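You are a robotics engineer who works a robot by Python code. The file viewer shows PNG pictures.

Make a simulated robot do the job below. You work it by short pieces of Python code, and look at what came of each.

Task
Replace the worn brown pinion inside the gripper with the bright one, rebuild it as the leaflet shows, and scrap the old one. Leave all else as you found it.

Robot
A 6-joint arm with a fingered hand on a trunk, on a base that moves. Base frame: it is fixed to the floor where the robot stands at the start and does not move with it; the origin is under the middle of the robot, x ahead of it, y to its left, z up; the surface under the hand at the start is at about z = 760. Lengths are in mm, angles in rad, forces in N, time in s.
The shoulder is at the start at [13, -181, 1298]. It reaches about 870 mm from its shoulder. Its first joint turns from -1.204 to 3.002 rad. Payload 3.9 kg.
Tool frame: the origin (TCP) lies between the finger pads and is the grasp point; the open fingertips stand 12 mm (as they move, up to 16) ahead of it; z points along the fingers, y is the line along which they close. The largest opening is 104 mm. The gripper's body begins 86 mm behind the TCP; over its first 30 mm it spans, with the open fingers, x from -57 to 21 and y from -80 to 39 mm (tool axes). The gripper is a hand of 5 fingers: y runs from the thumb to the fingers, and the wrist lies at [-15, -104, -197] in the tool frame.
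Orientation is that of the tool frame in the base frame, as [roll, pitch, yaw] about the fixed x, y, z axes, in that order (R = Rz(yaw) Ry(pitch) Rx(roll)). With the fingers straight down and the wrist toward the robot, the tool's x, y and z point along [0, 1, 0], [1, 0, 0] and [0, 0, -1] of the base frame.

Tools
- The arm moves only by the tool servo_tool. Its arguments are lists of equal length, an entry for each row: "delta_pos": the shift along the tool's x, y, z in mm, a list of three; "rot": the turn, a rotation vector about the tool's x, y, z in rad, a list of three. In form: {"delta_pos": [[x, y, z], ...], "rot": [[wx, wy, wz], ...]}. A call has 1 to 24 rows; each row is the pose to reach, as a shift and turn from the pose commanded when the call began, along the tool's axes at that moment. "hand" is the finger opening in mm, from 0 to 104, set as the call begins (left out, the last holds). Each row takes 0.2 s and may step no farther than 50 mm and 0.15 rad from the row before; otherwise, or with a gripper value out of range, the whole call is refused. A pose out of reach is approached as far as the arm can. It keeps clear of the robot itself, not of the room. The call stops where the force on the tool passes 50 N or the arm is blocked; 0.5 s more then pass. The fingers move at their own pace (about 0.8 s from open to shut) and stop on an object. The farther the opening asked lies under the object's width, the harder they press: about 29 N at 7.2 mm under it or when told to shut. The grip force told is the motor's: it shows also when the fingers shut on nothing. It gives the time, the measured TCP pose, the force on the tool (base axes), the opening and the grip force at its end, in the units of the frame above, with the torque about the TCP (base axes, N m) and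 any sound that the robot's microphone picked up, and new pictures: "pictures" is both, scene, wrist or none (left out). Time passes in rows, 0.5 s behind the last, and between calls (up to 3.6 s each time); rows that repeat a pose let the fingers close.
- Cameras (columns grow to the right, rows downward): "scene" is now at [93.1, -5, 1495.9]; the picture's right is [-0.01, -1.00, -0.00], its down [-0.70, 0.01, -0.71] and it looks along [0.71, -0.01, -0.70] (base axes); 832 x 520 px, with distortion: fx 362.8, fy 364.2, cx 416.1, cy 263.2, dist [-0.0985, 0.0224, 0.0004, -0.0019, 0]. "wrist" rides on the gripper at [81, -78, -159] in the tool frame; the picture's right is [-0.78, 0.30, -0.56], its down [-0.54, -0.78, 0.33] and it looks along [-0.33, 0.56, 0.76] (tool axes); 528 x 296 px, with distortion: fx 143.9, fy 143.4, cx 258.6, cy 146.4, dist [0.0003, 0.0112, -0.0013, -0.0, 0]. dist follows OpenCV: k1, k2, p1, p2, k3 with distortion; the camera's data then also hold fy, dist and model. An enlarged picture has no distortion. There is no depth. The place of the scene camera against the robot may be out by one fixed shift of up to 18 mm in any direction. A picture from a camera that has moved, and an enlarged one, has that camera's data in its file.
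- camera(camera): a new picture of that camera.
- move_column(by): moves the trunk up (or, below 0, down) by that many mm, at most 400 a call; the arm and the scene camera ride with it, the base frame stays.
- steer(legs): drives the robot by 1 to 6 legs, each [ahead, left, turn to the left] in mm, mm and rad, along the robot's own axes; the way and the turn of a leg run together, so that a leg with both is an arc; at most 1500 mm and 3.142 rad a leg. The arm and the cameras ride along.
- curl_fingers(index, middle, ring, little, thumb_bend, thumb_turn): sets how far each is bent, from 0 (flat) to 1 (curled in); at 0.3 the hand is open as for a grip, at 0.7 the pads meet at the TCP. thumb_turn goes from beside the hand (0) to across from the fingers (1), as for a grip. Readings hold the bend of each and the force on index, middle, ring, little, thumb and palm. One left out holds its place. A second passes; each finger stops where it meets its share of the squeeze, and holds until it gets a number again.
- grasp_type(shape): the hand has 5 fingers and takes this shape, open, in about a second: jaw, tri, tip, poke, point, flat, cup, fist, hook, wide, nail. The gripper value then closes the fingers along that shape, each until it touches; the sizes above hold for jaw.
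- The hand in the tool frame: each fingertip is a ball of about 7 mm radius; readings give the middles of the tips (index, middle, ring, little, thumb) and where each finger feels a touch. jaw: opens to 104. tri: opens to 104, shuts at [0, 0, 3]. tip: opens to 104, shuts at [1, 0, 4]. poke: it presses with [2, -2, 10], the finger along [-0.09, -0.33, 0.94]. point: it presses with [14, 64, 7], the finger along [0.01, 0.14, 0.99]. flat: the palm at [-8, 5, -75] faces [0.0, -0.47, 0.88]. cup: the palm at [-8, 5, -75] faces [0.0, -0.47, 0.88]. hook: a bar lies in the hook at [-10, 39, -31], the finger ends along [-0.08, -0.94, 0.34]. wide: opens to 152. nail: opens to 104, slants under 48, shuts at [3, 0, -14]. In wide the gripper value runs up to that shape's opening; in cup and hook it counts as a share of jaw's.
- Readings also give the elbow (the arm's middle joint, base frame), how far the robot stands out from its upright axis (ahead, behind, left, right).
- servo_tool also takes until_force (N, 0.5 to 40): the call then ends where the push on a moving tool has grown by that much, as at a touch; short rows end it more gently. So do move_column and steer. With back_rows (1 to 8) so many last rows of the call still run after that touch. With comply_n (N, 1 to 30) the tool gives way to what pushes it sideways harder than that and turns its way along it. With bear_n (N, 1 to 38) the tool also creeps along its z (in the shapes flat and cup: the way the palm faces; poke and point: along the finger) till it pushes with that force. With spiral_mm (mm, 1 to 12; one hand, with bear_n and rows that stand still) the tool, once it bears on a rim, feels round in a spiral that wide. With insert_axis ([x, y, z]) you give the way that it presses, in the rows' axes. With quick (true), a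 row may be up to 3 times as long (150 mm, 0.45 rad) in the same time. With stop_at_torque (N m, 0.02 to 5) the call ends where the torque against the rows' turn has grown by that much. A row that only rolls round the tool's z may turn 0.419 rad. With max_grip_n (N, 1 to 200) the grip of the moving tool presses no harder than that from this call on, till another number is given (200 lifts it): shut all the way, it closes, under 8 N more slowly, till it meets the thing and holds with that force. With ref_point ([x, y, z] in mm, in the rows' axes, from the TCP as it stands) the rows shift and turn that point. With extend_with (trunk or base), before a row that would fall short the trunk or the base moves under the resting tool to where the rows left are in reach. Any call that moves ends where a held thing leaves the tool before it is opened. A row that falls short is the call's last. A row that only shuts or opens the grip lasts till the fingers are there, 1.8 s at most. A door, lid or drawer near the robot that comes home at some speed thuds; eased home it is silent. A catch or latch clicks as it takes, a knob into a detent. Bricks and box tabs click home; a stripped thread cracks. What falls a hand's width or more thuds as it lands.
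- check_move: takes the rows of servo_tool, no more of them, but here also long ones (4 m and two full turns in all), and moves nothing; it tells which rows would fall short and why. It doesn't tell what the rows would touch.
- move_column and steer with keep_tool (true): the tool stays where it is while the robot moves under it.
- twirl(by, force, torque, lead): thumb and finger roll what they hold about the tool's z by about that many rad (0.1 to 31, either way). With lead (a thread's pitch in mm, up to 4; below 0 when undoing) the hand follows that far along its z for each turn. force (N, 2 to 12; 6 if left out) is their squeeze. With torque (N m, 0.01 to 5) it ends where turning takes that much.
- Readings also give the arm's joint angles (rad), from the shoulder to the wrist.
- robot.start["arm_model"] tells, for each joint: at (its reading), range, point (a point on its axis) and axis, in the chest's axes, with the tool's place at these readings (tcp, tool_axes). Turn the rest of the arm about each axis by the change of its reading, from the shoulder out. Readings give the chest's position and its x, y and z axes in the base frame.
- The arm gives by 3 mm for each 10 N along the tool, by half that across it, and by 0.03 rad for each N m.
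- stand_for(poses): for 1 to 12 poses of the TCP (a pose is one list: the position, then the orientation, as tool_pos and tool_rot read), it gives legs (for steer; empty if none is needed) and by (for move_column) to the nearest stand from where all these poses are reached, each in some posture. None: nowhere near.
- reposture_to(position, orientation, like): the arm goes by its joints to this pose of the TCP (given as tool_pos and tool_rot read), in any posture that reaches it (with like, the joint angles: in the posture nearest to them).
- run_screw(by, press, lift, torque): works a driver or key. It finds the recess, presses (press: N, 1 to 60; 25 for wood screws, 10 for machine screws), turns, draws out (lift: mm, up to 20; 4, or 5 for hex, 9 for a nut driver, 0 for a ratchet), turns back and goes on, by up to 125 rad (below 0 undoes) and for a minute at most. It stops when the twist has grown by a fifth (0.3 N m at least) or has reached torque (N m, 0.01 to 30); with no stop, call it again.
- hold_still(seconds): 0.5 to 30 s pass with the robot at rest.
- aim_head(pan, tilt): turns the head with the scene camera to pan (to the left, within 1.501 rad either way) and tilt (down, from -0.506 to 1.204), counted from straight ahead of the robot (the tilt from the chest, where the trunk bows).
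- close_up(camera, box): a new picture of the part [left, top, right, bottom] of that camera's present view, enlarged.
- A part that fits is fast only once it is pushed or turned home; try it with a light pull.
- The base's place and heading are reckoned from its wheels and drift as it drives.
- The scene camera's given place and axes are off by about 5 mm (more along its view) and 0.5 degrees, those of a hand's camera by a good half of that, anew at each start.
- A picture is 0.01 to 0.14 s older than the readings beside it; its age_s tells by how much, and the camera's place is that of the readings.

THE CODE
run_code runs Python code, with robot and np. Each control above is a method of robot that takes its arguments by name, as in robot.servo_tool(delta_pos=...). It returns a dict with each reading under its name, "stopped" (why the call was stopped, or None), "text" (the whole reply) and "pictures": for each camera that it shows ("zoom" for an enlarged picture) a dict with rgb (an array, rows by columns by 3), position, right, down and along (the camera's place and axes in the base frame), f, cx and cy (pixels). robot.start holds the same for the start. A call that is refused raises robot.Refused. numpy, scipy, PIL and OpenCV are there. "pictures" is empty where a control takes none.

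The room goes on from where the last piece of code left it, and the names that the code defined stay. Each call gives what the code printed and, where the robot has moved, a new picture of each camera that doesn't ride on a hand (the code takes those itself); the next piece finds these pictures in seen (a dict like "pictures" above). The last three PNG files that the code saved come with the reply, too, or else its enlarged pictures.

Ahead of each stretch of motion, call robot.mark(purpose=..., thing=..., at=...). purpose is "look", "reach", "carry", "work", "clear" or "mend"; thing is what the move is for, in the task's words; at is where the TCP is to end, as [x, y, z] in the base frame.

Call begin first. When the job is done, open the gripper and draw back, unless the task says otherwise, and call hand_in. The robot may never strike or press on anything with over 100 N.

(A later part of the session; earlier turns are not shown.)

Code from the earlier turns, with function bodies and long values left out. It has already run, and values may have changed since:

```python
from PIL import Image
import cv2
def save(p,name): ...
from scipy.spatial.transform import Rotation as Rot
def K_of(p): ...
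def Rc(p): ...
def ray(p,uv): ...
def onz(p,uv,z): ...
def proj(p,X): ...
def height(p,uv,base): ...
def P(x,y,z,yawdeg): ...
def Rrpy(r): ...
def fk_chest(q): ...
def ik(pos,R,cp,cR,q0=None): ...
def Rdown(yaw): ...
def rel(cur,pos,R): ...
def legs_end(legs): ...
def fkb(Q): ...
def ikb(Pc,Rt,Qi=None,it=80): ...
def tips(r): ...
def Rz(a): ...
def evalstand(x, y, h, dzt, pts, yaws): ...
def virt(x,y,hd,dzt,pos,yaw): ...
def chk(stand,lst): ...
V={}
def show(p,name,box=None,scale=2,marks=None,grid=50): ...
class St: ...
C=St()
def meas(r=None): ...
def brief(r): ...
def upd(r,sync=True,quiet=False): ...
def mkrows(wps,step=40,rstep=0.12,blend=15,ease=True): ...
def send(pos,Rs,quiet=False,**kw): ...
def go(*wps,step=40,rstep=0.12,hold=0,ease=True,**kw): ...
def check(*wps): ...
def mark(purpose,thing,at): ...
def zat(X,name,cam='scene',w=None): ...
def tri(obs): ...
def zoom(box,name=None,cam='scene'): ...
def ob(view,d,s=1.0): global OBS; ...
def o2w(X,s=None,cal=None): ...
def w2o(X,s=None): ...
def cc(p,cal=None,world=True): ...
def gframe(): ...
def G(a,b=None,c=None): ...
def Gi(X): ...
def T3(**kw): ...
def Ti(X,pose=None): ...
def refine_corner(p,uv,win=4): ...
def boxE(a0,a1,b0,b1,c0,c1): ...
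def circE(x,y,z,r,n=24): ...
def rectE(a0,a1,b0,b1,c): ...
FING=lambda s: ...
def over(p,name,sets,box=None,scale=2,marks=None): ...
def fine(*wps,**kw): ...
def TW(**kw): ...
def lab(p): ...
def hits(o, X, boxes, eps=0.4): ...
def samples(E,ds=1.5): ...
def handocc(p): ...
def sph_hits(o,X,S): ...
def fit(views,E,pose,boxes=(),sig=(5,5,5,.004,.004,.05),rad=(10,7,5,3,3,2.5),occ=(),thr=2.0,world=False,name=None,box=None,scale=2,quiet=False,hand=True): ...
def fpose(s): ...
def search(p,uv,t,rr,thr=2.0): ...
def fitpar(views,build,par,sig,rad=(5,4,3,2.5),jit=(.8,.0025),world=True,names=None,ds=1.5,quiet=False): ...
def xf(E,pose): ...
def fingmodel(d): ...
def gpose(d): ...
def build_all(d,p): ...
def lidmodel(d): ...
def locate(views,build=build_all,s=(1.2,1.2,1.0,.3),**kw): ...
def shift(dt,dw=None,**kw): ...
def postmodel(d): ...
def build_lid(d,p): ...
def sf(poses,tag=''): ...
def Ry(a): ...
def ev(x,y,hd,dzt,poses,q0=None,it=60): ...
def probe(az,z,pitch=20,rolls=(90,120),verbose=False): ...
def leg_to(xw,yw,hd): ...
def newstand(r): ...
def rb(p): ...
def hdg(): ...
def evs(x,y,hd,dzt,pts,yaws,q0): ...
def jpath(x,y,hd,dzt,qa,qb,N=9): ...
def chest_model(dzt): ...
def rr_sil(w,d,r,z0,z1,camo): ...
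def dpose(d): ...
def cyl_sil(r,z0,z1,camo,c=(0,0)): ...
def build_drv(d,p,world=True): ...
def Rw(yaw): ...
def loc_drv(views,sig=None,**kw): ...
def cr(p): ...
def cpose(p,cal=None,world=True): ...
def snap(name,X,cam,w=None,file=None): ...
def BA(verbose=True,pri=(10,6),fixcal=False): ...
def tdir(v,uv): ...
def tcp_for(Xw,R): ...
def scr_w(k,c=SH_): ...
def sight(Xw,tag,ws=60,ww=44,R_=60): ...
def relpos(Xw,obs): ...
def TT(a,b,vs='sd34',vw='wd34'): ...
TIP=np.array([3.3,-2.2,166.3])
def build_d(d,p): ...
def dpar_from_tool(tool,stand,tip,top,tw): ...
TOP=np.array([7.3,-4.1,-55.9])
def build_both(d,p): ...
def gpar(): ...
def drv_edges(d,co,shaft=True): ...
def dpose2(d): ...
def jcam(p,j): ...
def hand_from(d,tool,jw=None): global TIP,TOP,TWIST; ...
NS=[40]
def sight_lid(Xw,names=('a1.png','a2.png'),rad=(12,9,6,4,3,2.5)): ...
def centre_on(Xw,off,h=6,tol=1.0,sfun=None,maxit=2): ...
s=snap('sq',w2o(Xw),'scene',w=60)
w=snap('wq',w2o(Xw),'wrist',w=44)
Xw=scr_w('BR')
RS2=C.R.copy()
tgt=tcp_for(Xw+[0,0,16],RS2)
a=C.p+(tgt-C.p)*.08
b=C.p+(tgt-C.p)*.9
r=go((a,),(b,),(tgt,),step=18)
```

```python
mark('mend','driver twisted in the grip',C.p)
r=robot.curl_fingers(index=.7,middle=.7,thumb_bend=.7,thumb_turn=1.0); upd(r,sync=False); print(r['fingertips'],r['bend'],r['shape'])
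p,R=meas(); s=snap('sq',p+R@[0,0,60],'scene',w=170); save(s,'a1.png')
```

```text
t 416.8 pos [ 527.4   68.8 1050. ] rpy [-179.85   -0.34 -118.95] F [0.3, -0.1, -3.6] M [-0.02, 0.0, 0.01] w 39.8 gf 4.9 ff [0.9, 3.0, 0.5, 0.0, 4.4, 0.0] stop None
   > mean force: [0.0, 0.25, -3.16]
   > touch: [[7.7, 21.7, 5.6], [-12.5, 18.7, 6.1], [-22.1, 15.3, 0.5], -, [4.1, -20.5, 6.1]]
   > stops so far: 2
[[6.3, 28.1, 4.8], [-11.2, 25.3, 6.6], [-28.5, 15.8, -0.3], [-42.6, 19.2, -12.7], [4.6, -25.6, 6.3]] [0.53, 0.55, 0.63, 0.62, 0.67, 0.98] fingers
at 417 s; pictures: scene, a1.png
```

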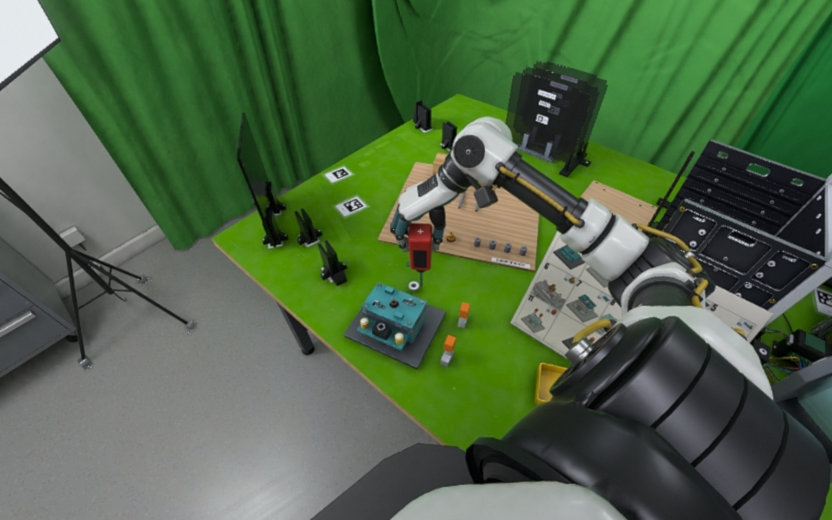

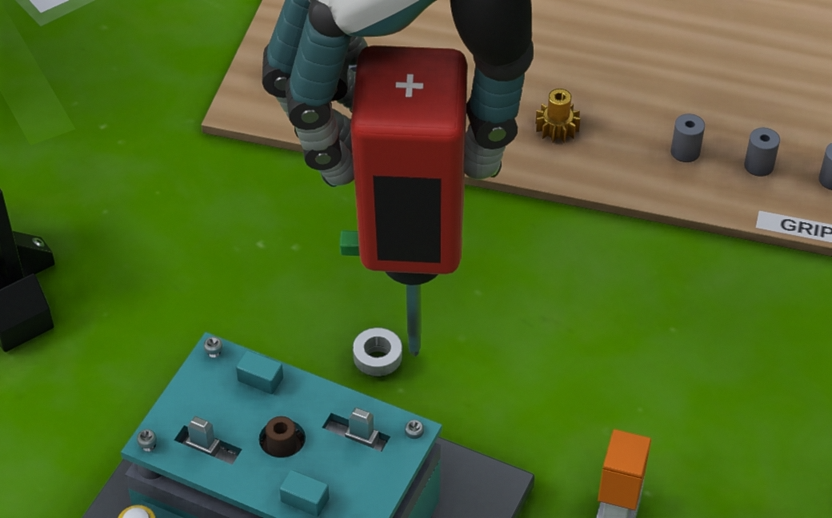

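```python
r=go((C.p,),hold=1,hand=0,max_grip_n=200); print(r['fingertips'],r['bend'],r['shape'])
p,R=meas(); s=snap('sq',p+R@[0,0,90],'scene',w=170); w=snap('wq',p+R@[0,0,150],'wrist',w=100)
for v,nm in((s,'a2.png'),(w,'a3.png')): show(v,nm,scale=1.3,marks=proj(v,[p+R@TIP,p+R@TOP,w2o(Xw)]))
```

```text
t 417.5 pos [ 527.4   68.8 1049.9] rpy [-179.85   -0.34 -118.95] F [0.4, 0.8, -3.2] M [-0.01, 0.03, 0.04] w 21.4 gf 29.2 ff [19.0, 15.1, 0.5, 0.0, 34.5, 0.0] stop None
   > mean force: [-0.06, -0.27, -3.06]
   > touch: [[6.0, 24.7, 3.3], [-11.4, 22.8, 5.8], [-22.0, 17.3, 1.2], -, [4.2, -17.1, 4.6]]
   > joints allow a turn about the tool's z of: [2.269, -0.698]
   > stops so far: 2
[[5.3, 28.5, 4.2], [-12.2, 27.1, 5.7], [-28.5, 15.8, -0.3], [-43.3, 18.2, -12.5], [4.2, -22.5, 5.2]] [0.53, 0.54, 0.64, 0.63, 0.67, 0.99] jaw
at 418 s; pictures: scene, a2.png, a3.png
```

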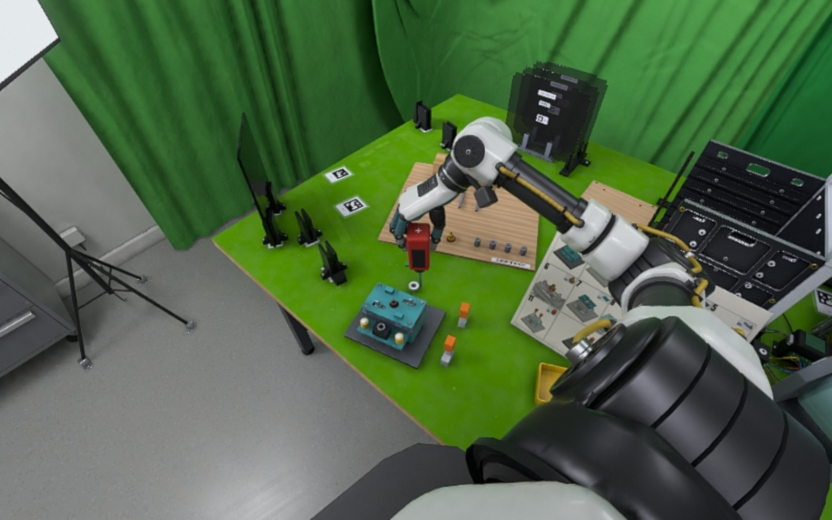

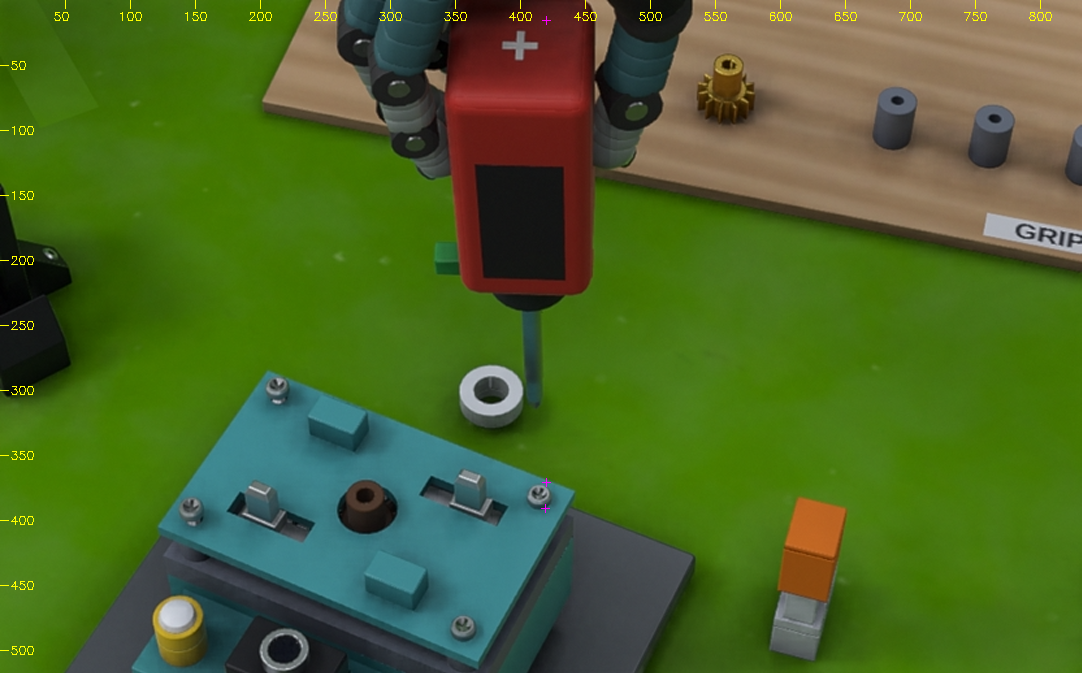

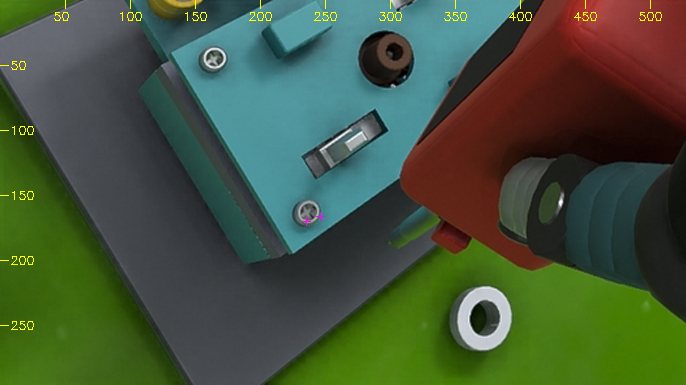

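```python
Xt=tri([(cr(s),(411,313)),(cr(w),(298,188))]) if False else None
```

```text
at 418 s; pictures: none, as the robot has not moved
```

```python
Xt,e=tri([(cr(s),(411,313)),(cr(w),(298,188))]); print(Xt,e,(Xt-p)@R)
TIP=(Xt-p)@R
# top centre from the scene ray at the driver's length from the tip
o,v=ray(cr(s),(400,35)); ts=np.linspace(300,900,6001); P_=o+ts[:,None]*v; k=np.argmin(abs(np.linalg.norm(P_-Xt,axis=1)-225.5)+1000*(P_[:,2]<Xt[2])*0+ (ts>ts[np.argmin(np.linalg.norm(P_-Xt,axis=1))])*1000); TOP=(P_[k]-p)@R; TWIST=8; print(TOP)
off=sight_lid(Xw)
```

```text
[542.88  87.89 882.87] 0.34915221842608035 [-25.2   -3.88 166.89]
[ 19.43   2.99 -54.06]
Traceback (most recent call last):
  File "code103", line 8, in sight_lid
    d=fitpar(vs,build_both,d,dict(tx=5,ty=5,tz=4,rx=1.5,ry=1.5,dyaw=6),rad=rad,jit=(2,.006),ds=2); hand_from(d,(p,R))
  File "code42", line 48, in fitpar
    Xs=pts(x); e=f(x,Xs); J=np.stack([(f(x+np.eye(len(x))[j]*S[j]*.01,Xs if j>=nk else None)-e)/(S[j]*.01) for j in range(len(x))],1); dx=np.zeros(len(x))
                                       ~^^^^^^^^^^^^^^^^^^^^^^^^^^^^^^^^^^^^^^^^^^^^^^^^^^^^
  File "code42", line 47, in f
    Xs=Xs or pts(x); return np.concatenate([((pj(i,x,Xs[i])-m[2])*m[3]).sum(1)*m[4] for i,m in enumerate(M)])
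             ~~~^^^
  File "code42", line 44, in pts
    E=np.array(build(PP(x),views[i])[0]); out.append(E[ei,0]*(1-tt)+E[ei,1]*tt)
                                                     ~^^^^^^
IndexError: index 40 is out of bounds for axis 0 with size 40
at 418 s; pictures: 695_zoom.png, 697_zoom.png, 699_zoom.png
```

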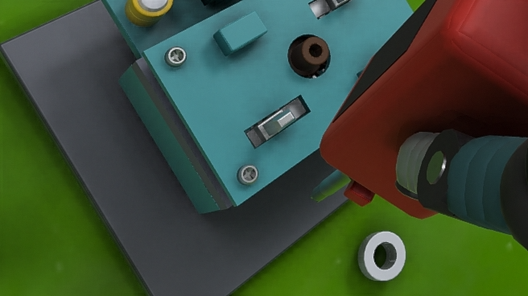

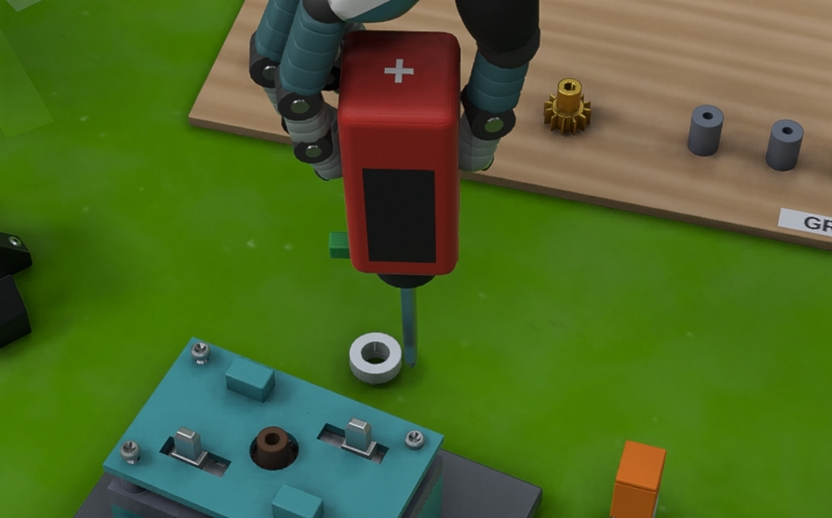

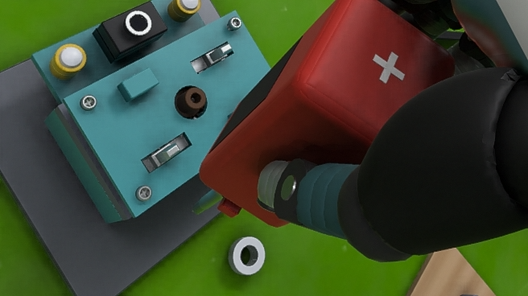

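```python
t=str(NS[0]); Xo,e=tri([(cr(V['sB'+t]),(399.5,71)),(cr(V['wB'+t]),(389,68))]); TOP=(Xo-p)@R; print(TOP,e,np.linalg.norm(TOP-TIP))
def build_drv(d,p,world=True):
    o,R=dpose(d); co=(cpose(p,None,world)[0]-o)@R
    E=rr_sil(d['w'],d['d'],d['r'],-8,-d['h']+8,co)
    if 'side' not in p: p['side']=[s for s in (1,-1) if co[0]*s>d['w']+15]
    for s in p['side']:
        E+=[(np.array([s*(d['w']+.3),y,z0]),np.array([s*(d['w']+.3),y2,z1])) for (y,z0,y2,z1) in [(-d['pd'],-d['pz0'],d['pd'],-d['pz0']),(-d['pd'],-d['pz1'],d['pd'],-d['pz1']),(-d['pd'],-d['pz0'],-d['pd'],-d['pz1']),(d['pd'],-d['pz0'],d['pd'],-d['pz1'])]]
    if not p.get('noshaft'): E+=cyl_sil(d['sr'],-d['h']-29,-d['h']-d.get('sl',42),co)+cyl_sil(d['cr'],-d['h']-6,-d['h']-17,co)
    B=[(-d['w']+1.5,d['w']-1.5,-d['d']+1.5,d['d']-1.5,-d['h']+1,-1),(-9,9,-9,9,-d['h']-20,-d['h'])]
    return xf(E,(o,R)),[((o,R),B)]
```

```text
[ 11.57   2.36 -47.03] 0.30075855934911644 217.1439941676966
at 418 s; pictures: none, as the robot has not moved
```

```python
ax=(TIP-TOP)/np.linalg.norm(TIP-TOP); TIP=TOP+ax*225.5; print(TIP)
try:
    off=sight_lid(Xw)
except Exception as ex: print('fail',ex)
```

```text
[-26.61  -4.12 175.12]
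n [516, 326, 506, 446] med 0.20 tx=533.90(0.21) ty=106.45(0.33) tz=872.97(1.03) rx=7.82(0.19) ry=-6.28(0.12) dyaw=55.76(0.24)
TIP [-30.12  -3.63 176.76] TOP [  9.68   3.74 -45.07] twist 7.2
tip - target [13.22 22.71 16.04] lean 7.8244733153558865 -6.279387413641079
at 418 s; pictures: a1.png
```

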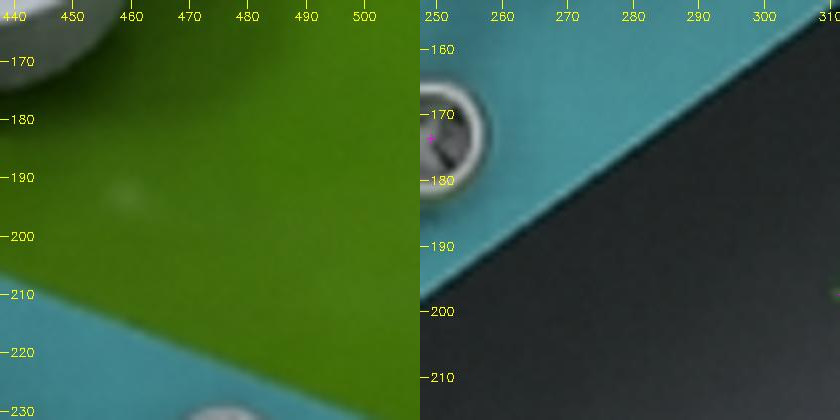

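```python
def zd(): v=TIP-TOP; return v/np.linalg.norm(v)
def Rup(yaw):
    a=np.cross(zd(),[0,0,1.]); ang=np.arcsin(np.linalg.norm(a)); Q=Rot.from_rotvec(a/max(np.linalg.norm(a),1e-9)*ang).as_matrix()
    return Rw(yaw)@Q
Rn=Rup(238); print(Rn@zd())
tgt=tcp_for(Xw+[0,0,10],Rn); print(tgt,C.p)
t_=check((tgt,Rn),(tgt-[0,0,20],Rn),(tcp_for(scr_w('FR')+[0,0,20],Rn),Rn),(tcp_for(scr_w('FR')-[0,0,10],Rn),Rn))
```

```text
[-0.  0. -1.]
[ 534.55   69.59 1046.25] [ 527.43   69.35 1049.25]
every row is in reach
at 418 s; pictures: scene
```

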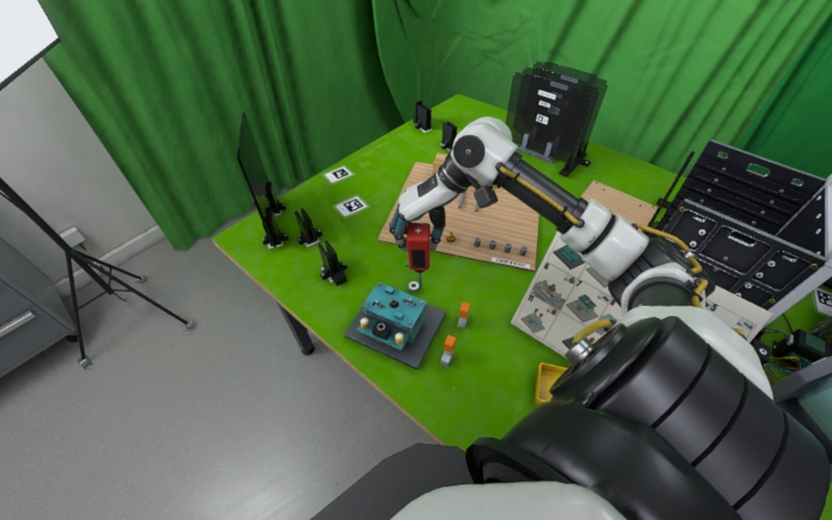

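```python
mark('reach','back-right lid screw',tgt)
r=go((tgt,Rn),step=10,rstep=0.05)
off=sight_lid(Xw)
```

```text
t 419.0 pos [ 534.    68.2 1046.9] rpy [ 178.13  -10.14 -123.87] F [-0.6, 0.5, -3.7] M [0.01, -0.01, 0.01] w 21.4 gf 29.4 ff [20.9, 13.6, 0.1, 0.0, 34.5, 0.0] stop None
   > touch: [[6.8, 26.4, 4.3], [-11.0, 22.6, 5.6], -, -, [4.9, -17.1, 5.0]]
   > joints allow a turn about the tool's z of: [1.745, -0.524]
   > stops so far: 2
n [520, 285, 544, 425] med 0.20 tx=522.92(0.17) ty=81.12(0.27) tz=867.33(0.87) rx=-0.13(0.20) ry=-0.36(0.13) dyaw=49.21(0.26)
TIP [-30.46  -5.63 176.88] TOP [  9.56   3.08 -44.87] twist 8.7
tip - target [ 1.41 -2.24 10.41] lean -0.13221779534713973 -0.3632073211045226
at 419 s; pictures: scene, a1.png
```

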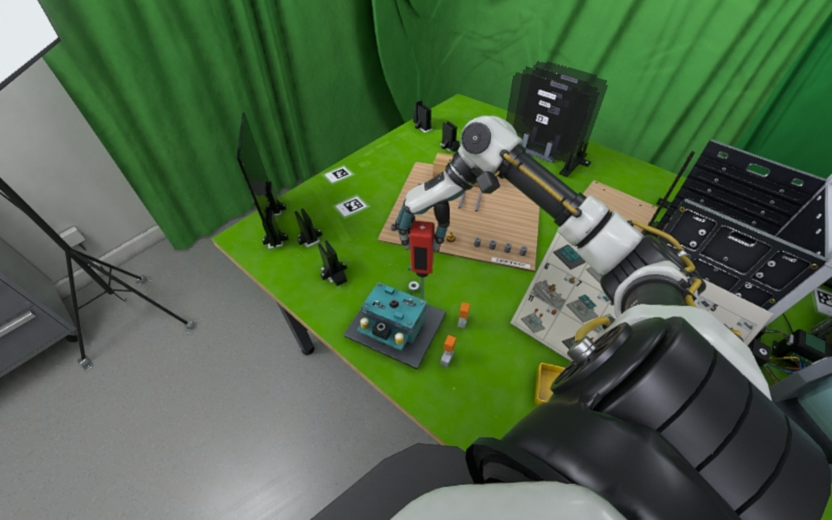

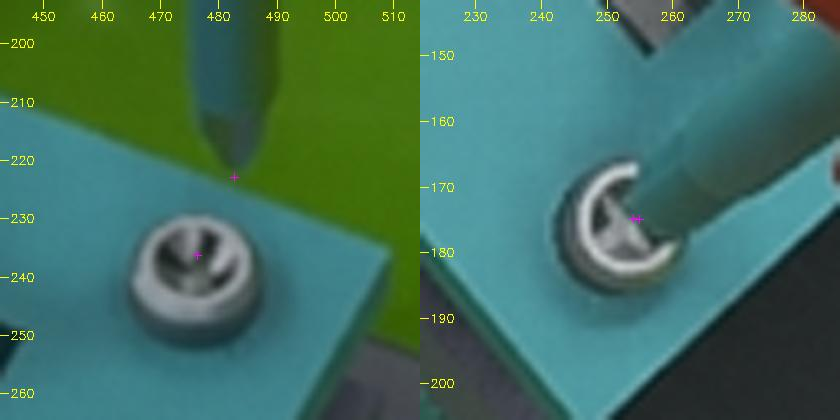

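```python
r=go((C.p+np.r_[-off[:2],-6],),step=4,ease=False)
off=sight_lid(Xw)
```

```text
t 419.7 pos [ 533.7   71.7 1040.3] rpy [ 178.25  -10.14 -123.87] F [0.5, 0.2, -4.5] M [0.0, -0.01, -0.01] w 21.3 gf 28.8 ff [20.7, 13.7, 0.2, 0.0, 34.0, 0.1] stop None
   > touch: [[5.6, 26.8, 3.6], [-11.9, 22.5, 5.4], -, -, [5.0, -17.6, 5.1]]
   > joints allow a turn about the tool's z of: [1.745, -0.524]
   > stops so far: 2
n [525, 288, 550, 427] med 0.23 tx=523.34(0.16) ty=83.96(0.25) tz=860.99(0.85) rx=-0.07(0.20) ry=-0.39(0.13) dyaw=49.19(0.26)
TIP [-30.31  -6.33 176.62] TOP [  9.97   1.89 -45.1 ] twist 8.7
tip - target [1.93 0.58 4.07] lean -0.06594802049403402 -0.38747027549899743
at 420 s; pictures: scene, a1.png
```

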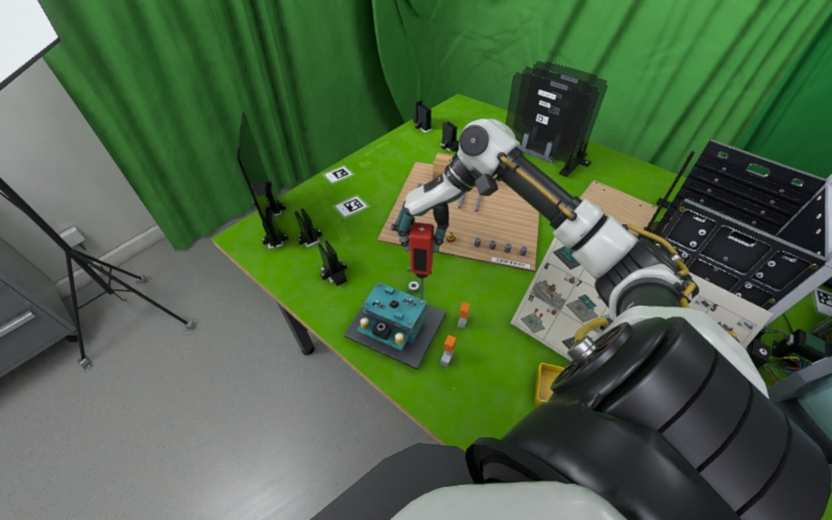

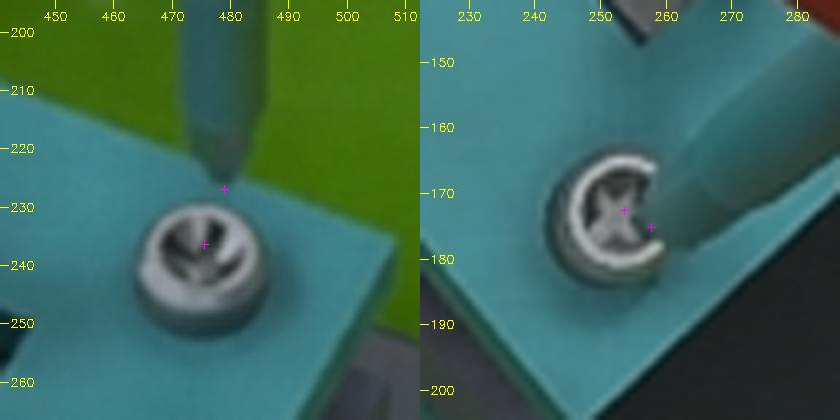

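```python
def two(Xw,name='a1.png',ws=60,ww=44):
    s=snap('sq',w2o(Xw),'scene',w=ws); w=snap('wq',w2o(Xw),'wrist',w=ww)
    Image.fromarray(np.hstack([cv2.resize(s['rgb'],(832,520)),cv2.resize(w['rgb'],(928,520))])).save(name)
mark('work','undo back-right lid screw',C.p+[0,0,-4])
r=go((C.p+np.r_[-off[:2],0],),step=4,ease=False,hold=13,bear_n=14,insert_axis=zd().tolist()); print(r['fingertips'])
two(Xw)
```

```text
t 422.6 pos [ 530.9   70.2 1035.9] rpy [ 177.79   -9.74 -123.76] F [-0.1, -1.7, 13.7] M [-0.07, 0.01, -0.01] w 22.1 gf 29.1 ff [21.2, 14.6, 0.2, 0.0, 36.2, 0.0] stop None
   > mean force: [0.04, -0.28, 10.2]
   > touch: [[5.3, 26.2, 3.8], [-10.2, 22.1, 5.6], -, -, [6.0, -17.8, 5.2]]
   > joints allow a turn about the tool's z of: [1.92, -0.524]
   > stops so far: 2
[[5.6, 29.0, 3.9], [-11.4, 26.3, 6.0], [-28.5, 15.8, -0.3], [-43.3, 18.2, -12.5], [7.4, -21.1, 4.7]]
at 424 s; pictures: scene, a1.png
```

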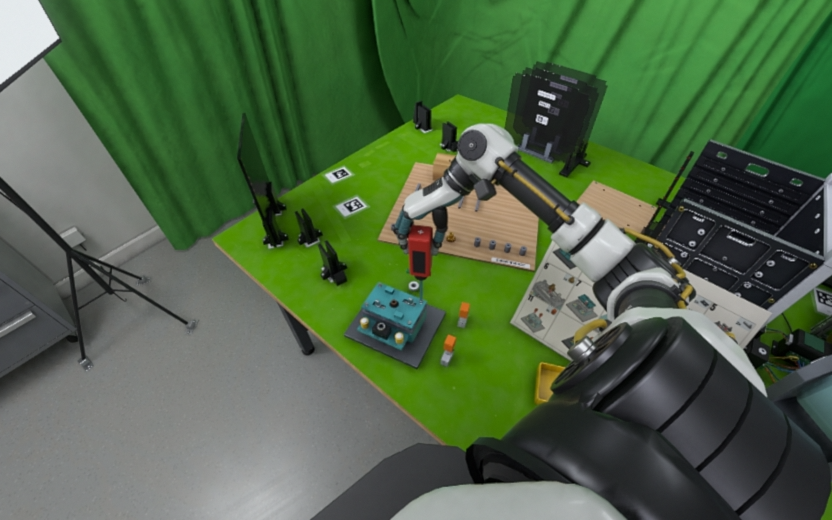

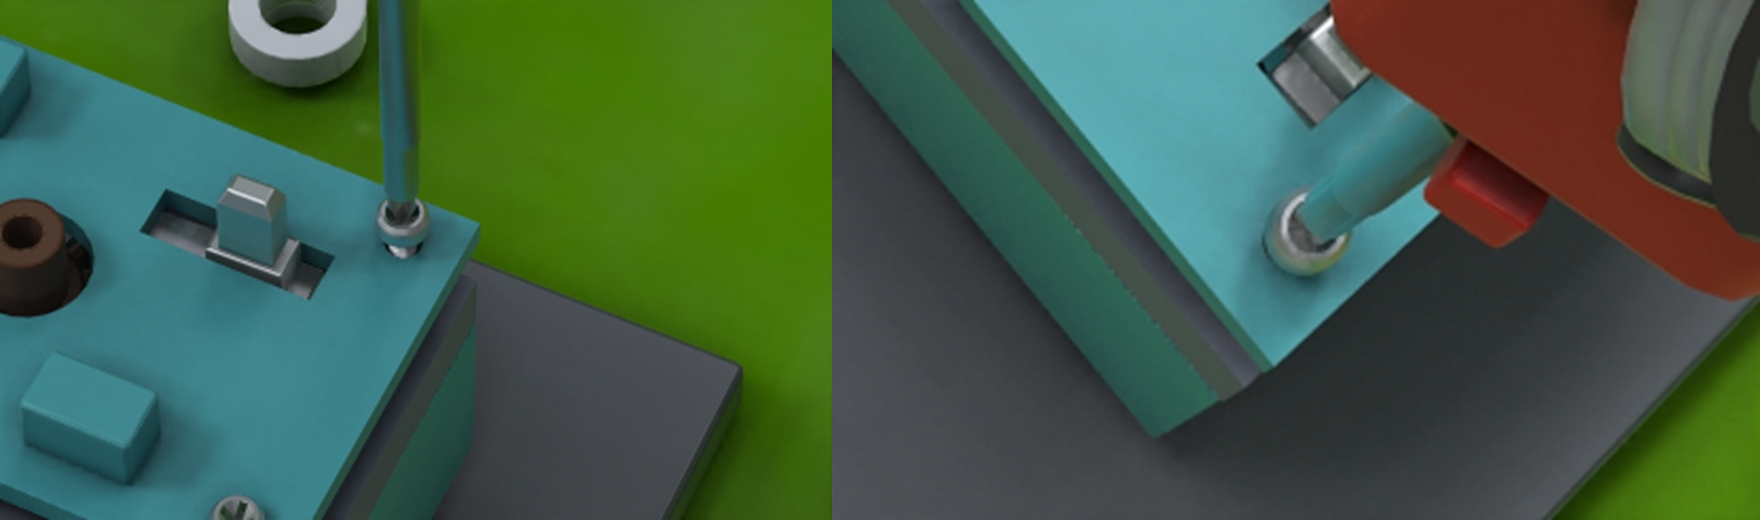

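```python
mark('clear','back-right lid screw',C.p+[0,0,16])
r=go((C.p+[0,0,25],),step=5,ease=False); upd(r,quiet=True); two(Xw)
```

```text
t 425.9 pos [ 529.8   70.4 1051.8] rpy [ 178.08  -10.14 -123.76] F [-0.1, 0.3, -3.7] M [0.01, -0.02, 0.01] w 21.1 gf 28.9 ff [18.4, 15.7, 2.0, 0.1, 35.2, 0.1] stop None
   > touch: [[6.3, 24.7, 3.8], [-11.2, 23.3, 6.7], [-21.8, 16.9, 2.9], -, [4.6, -17.6, 5.0]]
   > joints allow a turn about the tool's z of: [1.745, -0.524]
   > stops so far: 2
at 426 s; pictures: scene, a1.png
```

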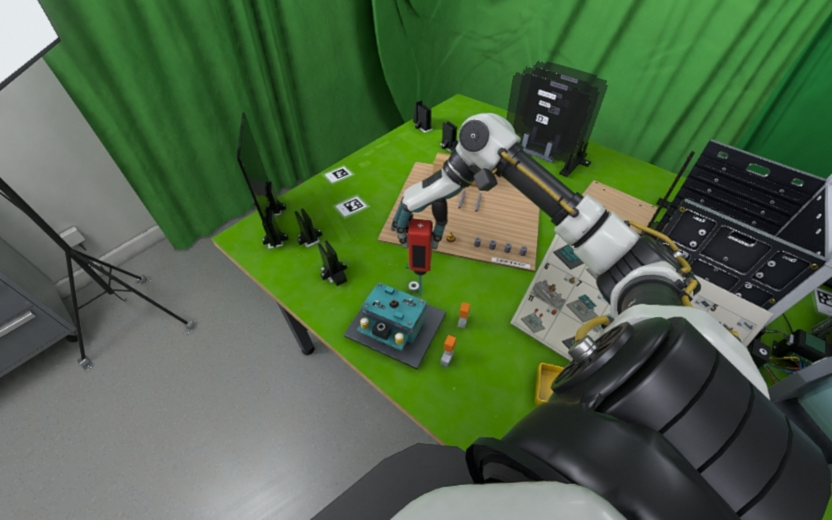

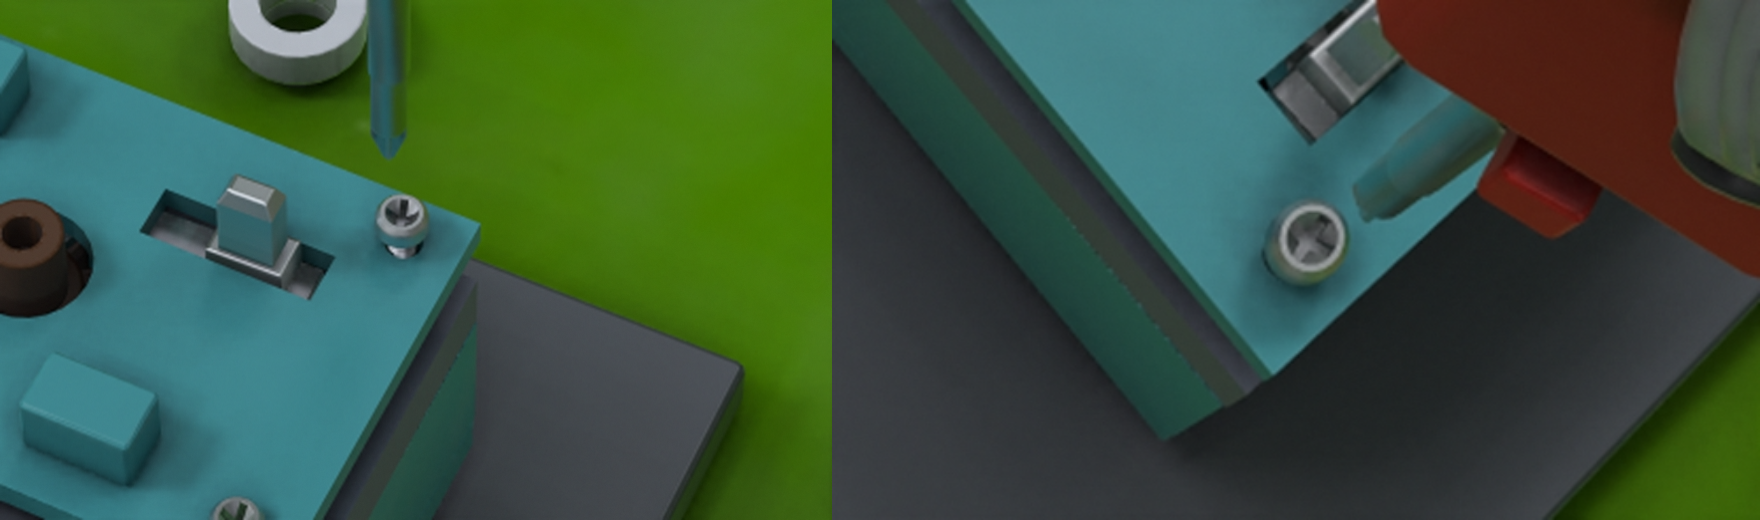

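```python
Xw=scr_w('FR'); Rn=Rup(238); tgt=tcp_for(Xw+[0,0,9],Rn)
mark('reach','front-right lid screw',tgt)
m=C.p*.25+tgt*.75; m[2]=C.p[2]
r=go((m,Rn),(tgt,Rn),step=14)
off=sight_lid(Xw)
```

```text
t 427.6 pos [ 483.2   37.8 1046.8] rpy [ 177.62  -10.49 -123.76] F [0.8, 0.2, -3.1] M [-0.03, -0.05, -0.04] w 21.7 gf 28.8 ff [19.0, 15.5, 1.0, 0.1, 35.1, 0.0] stop None
   > touch: [[6.5, 25.7, 4.3], [-11.5, 22.8, 6.3], [-21.5, 15.7, 1.4], -, [4.1, -17.3, 4.8]]
   > joints allow a turn about the tool's z of: [1.571, -0.698]
   > stops so far: 2
n [535, 226, 592, 281] med 0.18 tx=473.80(0.17) ty=53.56(0.30) tz=868.17(0.97) rx=1.34(0.20) ry=-0.37(0.12) dyaw=50.46(0.26)
TIP [-35.44  -5.36 175.03] TOP [ 10.77   2.27 -45.55] twist 7.4
tip - target [ 4.74  3.66 11.24] lean 1.344294809855987 -0.3720153975484658
at 428 s; pictures: scene, a1.png
```

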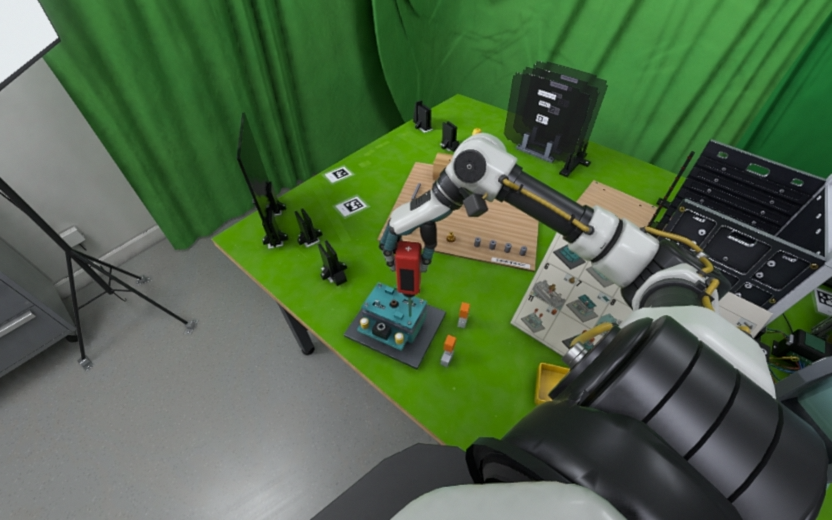

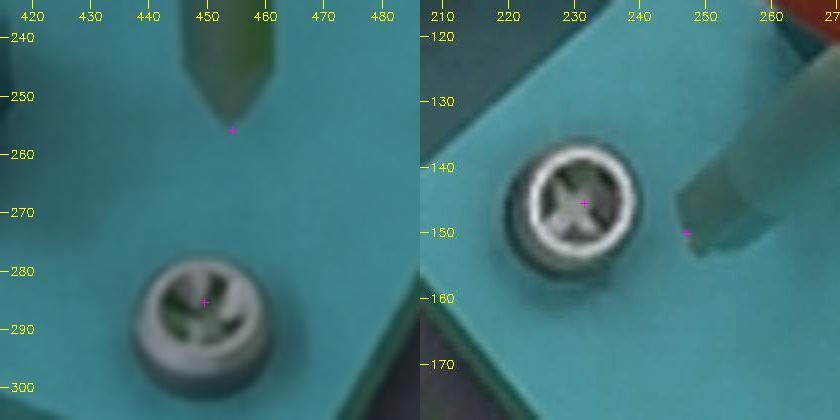

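```python
def aim(off,h=4,yaw=238,**kw):
    Rn=Rup(yaw); pn=C.p+np.r_[-off[:2],h-off[2]]+C.R@TIP-Rn@TIP
    return go((pn,Rn),step=4,**kw)
r=aim(off); off=sight_lid(Xw)
```

```text
t 428.6 pos [ 479.2   38.5 1039.4] rpy [ 177.62  -11.8  -123.76] F [0.8, -0.4, -3.4] M [0.01, -0.01, -0.01] w 20.9 gf 29.0 ff [18.7, 13.8, 1.7, 0.0, 33.2, 0.0] stop None
   > touch: [[6.0, 25.2, 3.9], [-11.3, 21.7, 5.9], [-21.6, 16.4, 1.9], -, [3.6, -17.7, 5.4]]
   > joints allow a turn about the tool's z of: [1.571, -0.698]
   > stops so far: 2
n [539, 222, 577, 265] med 0.20 tx=468.58(0.16) ty=51.03(0.28) tz=859.69(0.94) rx=0.44(0.20) ry=0.23(0.12) dyaw=49.85(0.28)
TIP [-36.48  -6.01 175.87] TOP [ 10.62   1.48 -44.53] twist 8.0
tip - target [-0.56  1.3   2.77] lean 0.4397529733215791 0.22948930610538806
at 429 s; pictures: scene, a1.png
```

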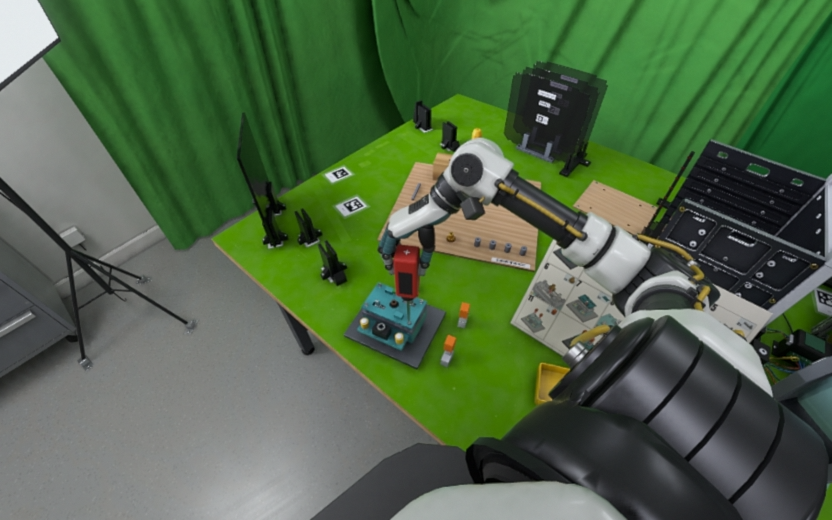

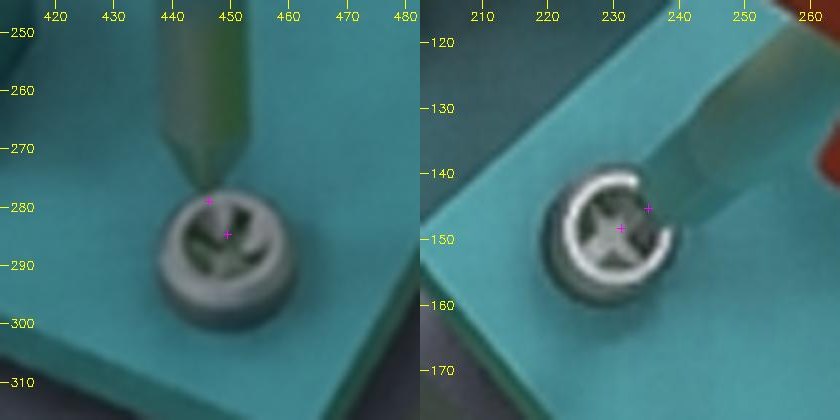

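```python
mark('work','undo front-right lid screw',C.p+[0,0,-3])
r=go((C.p+np.r_[-off[:2],0],),step=4,ease=False,hold=13,bear_n=14,insert_axis=zd().tolist()); print(r['fingertips'])
two(Xw)
```

```text
t 431.7 pos [ 481.4   36.2 1033.3] rpy [ 177.33  -11.57 -123.7 ] F [0.0, -0.4, 11.9] M [-0.01, 0.05, -0.04] w 21.9 gf 28.6 ff [21.1, 14.9, 1.0, 0.0, 36.1, 0.1] stop None
   > mean force: [0.34, 0.06, 10.41]
   > touch: [[6.2, 25.7, 3.8], [-12.3, 21.8, 5.6], [-21.9, 17.6, 0.1], -, [6.2, -17.0, 4.3]]
   > joints allow a turn about the tool's z of: [1.571, -0.698]
   > stops so far: 2
[[5.6, 29.0, 3.9], [-12.2, 26.3, 4.9], [-27.3, 15.2, 0.2], [-43.3, 18.2, -12.5], [6.4, -21.5, 4.9]]
at 433 s; pictures: scene, a1.png
```

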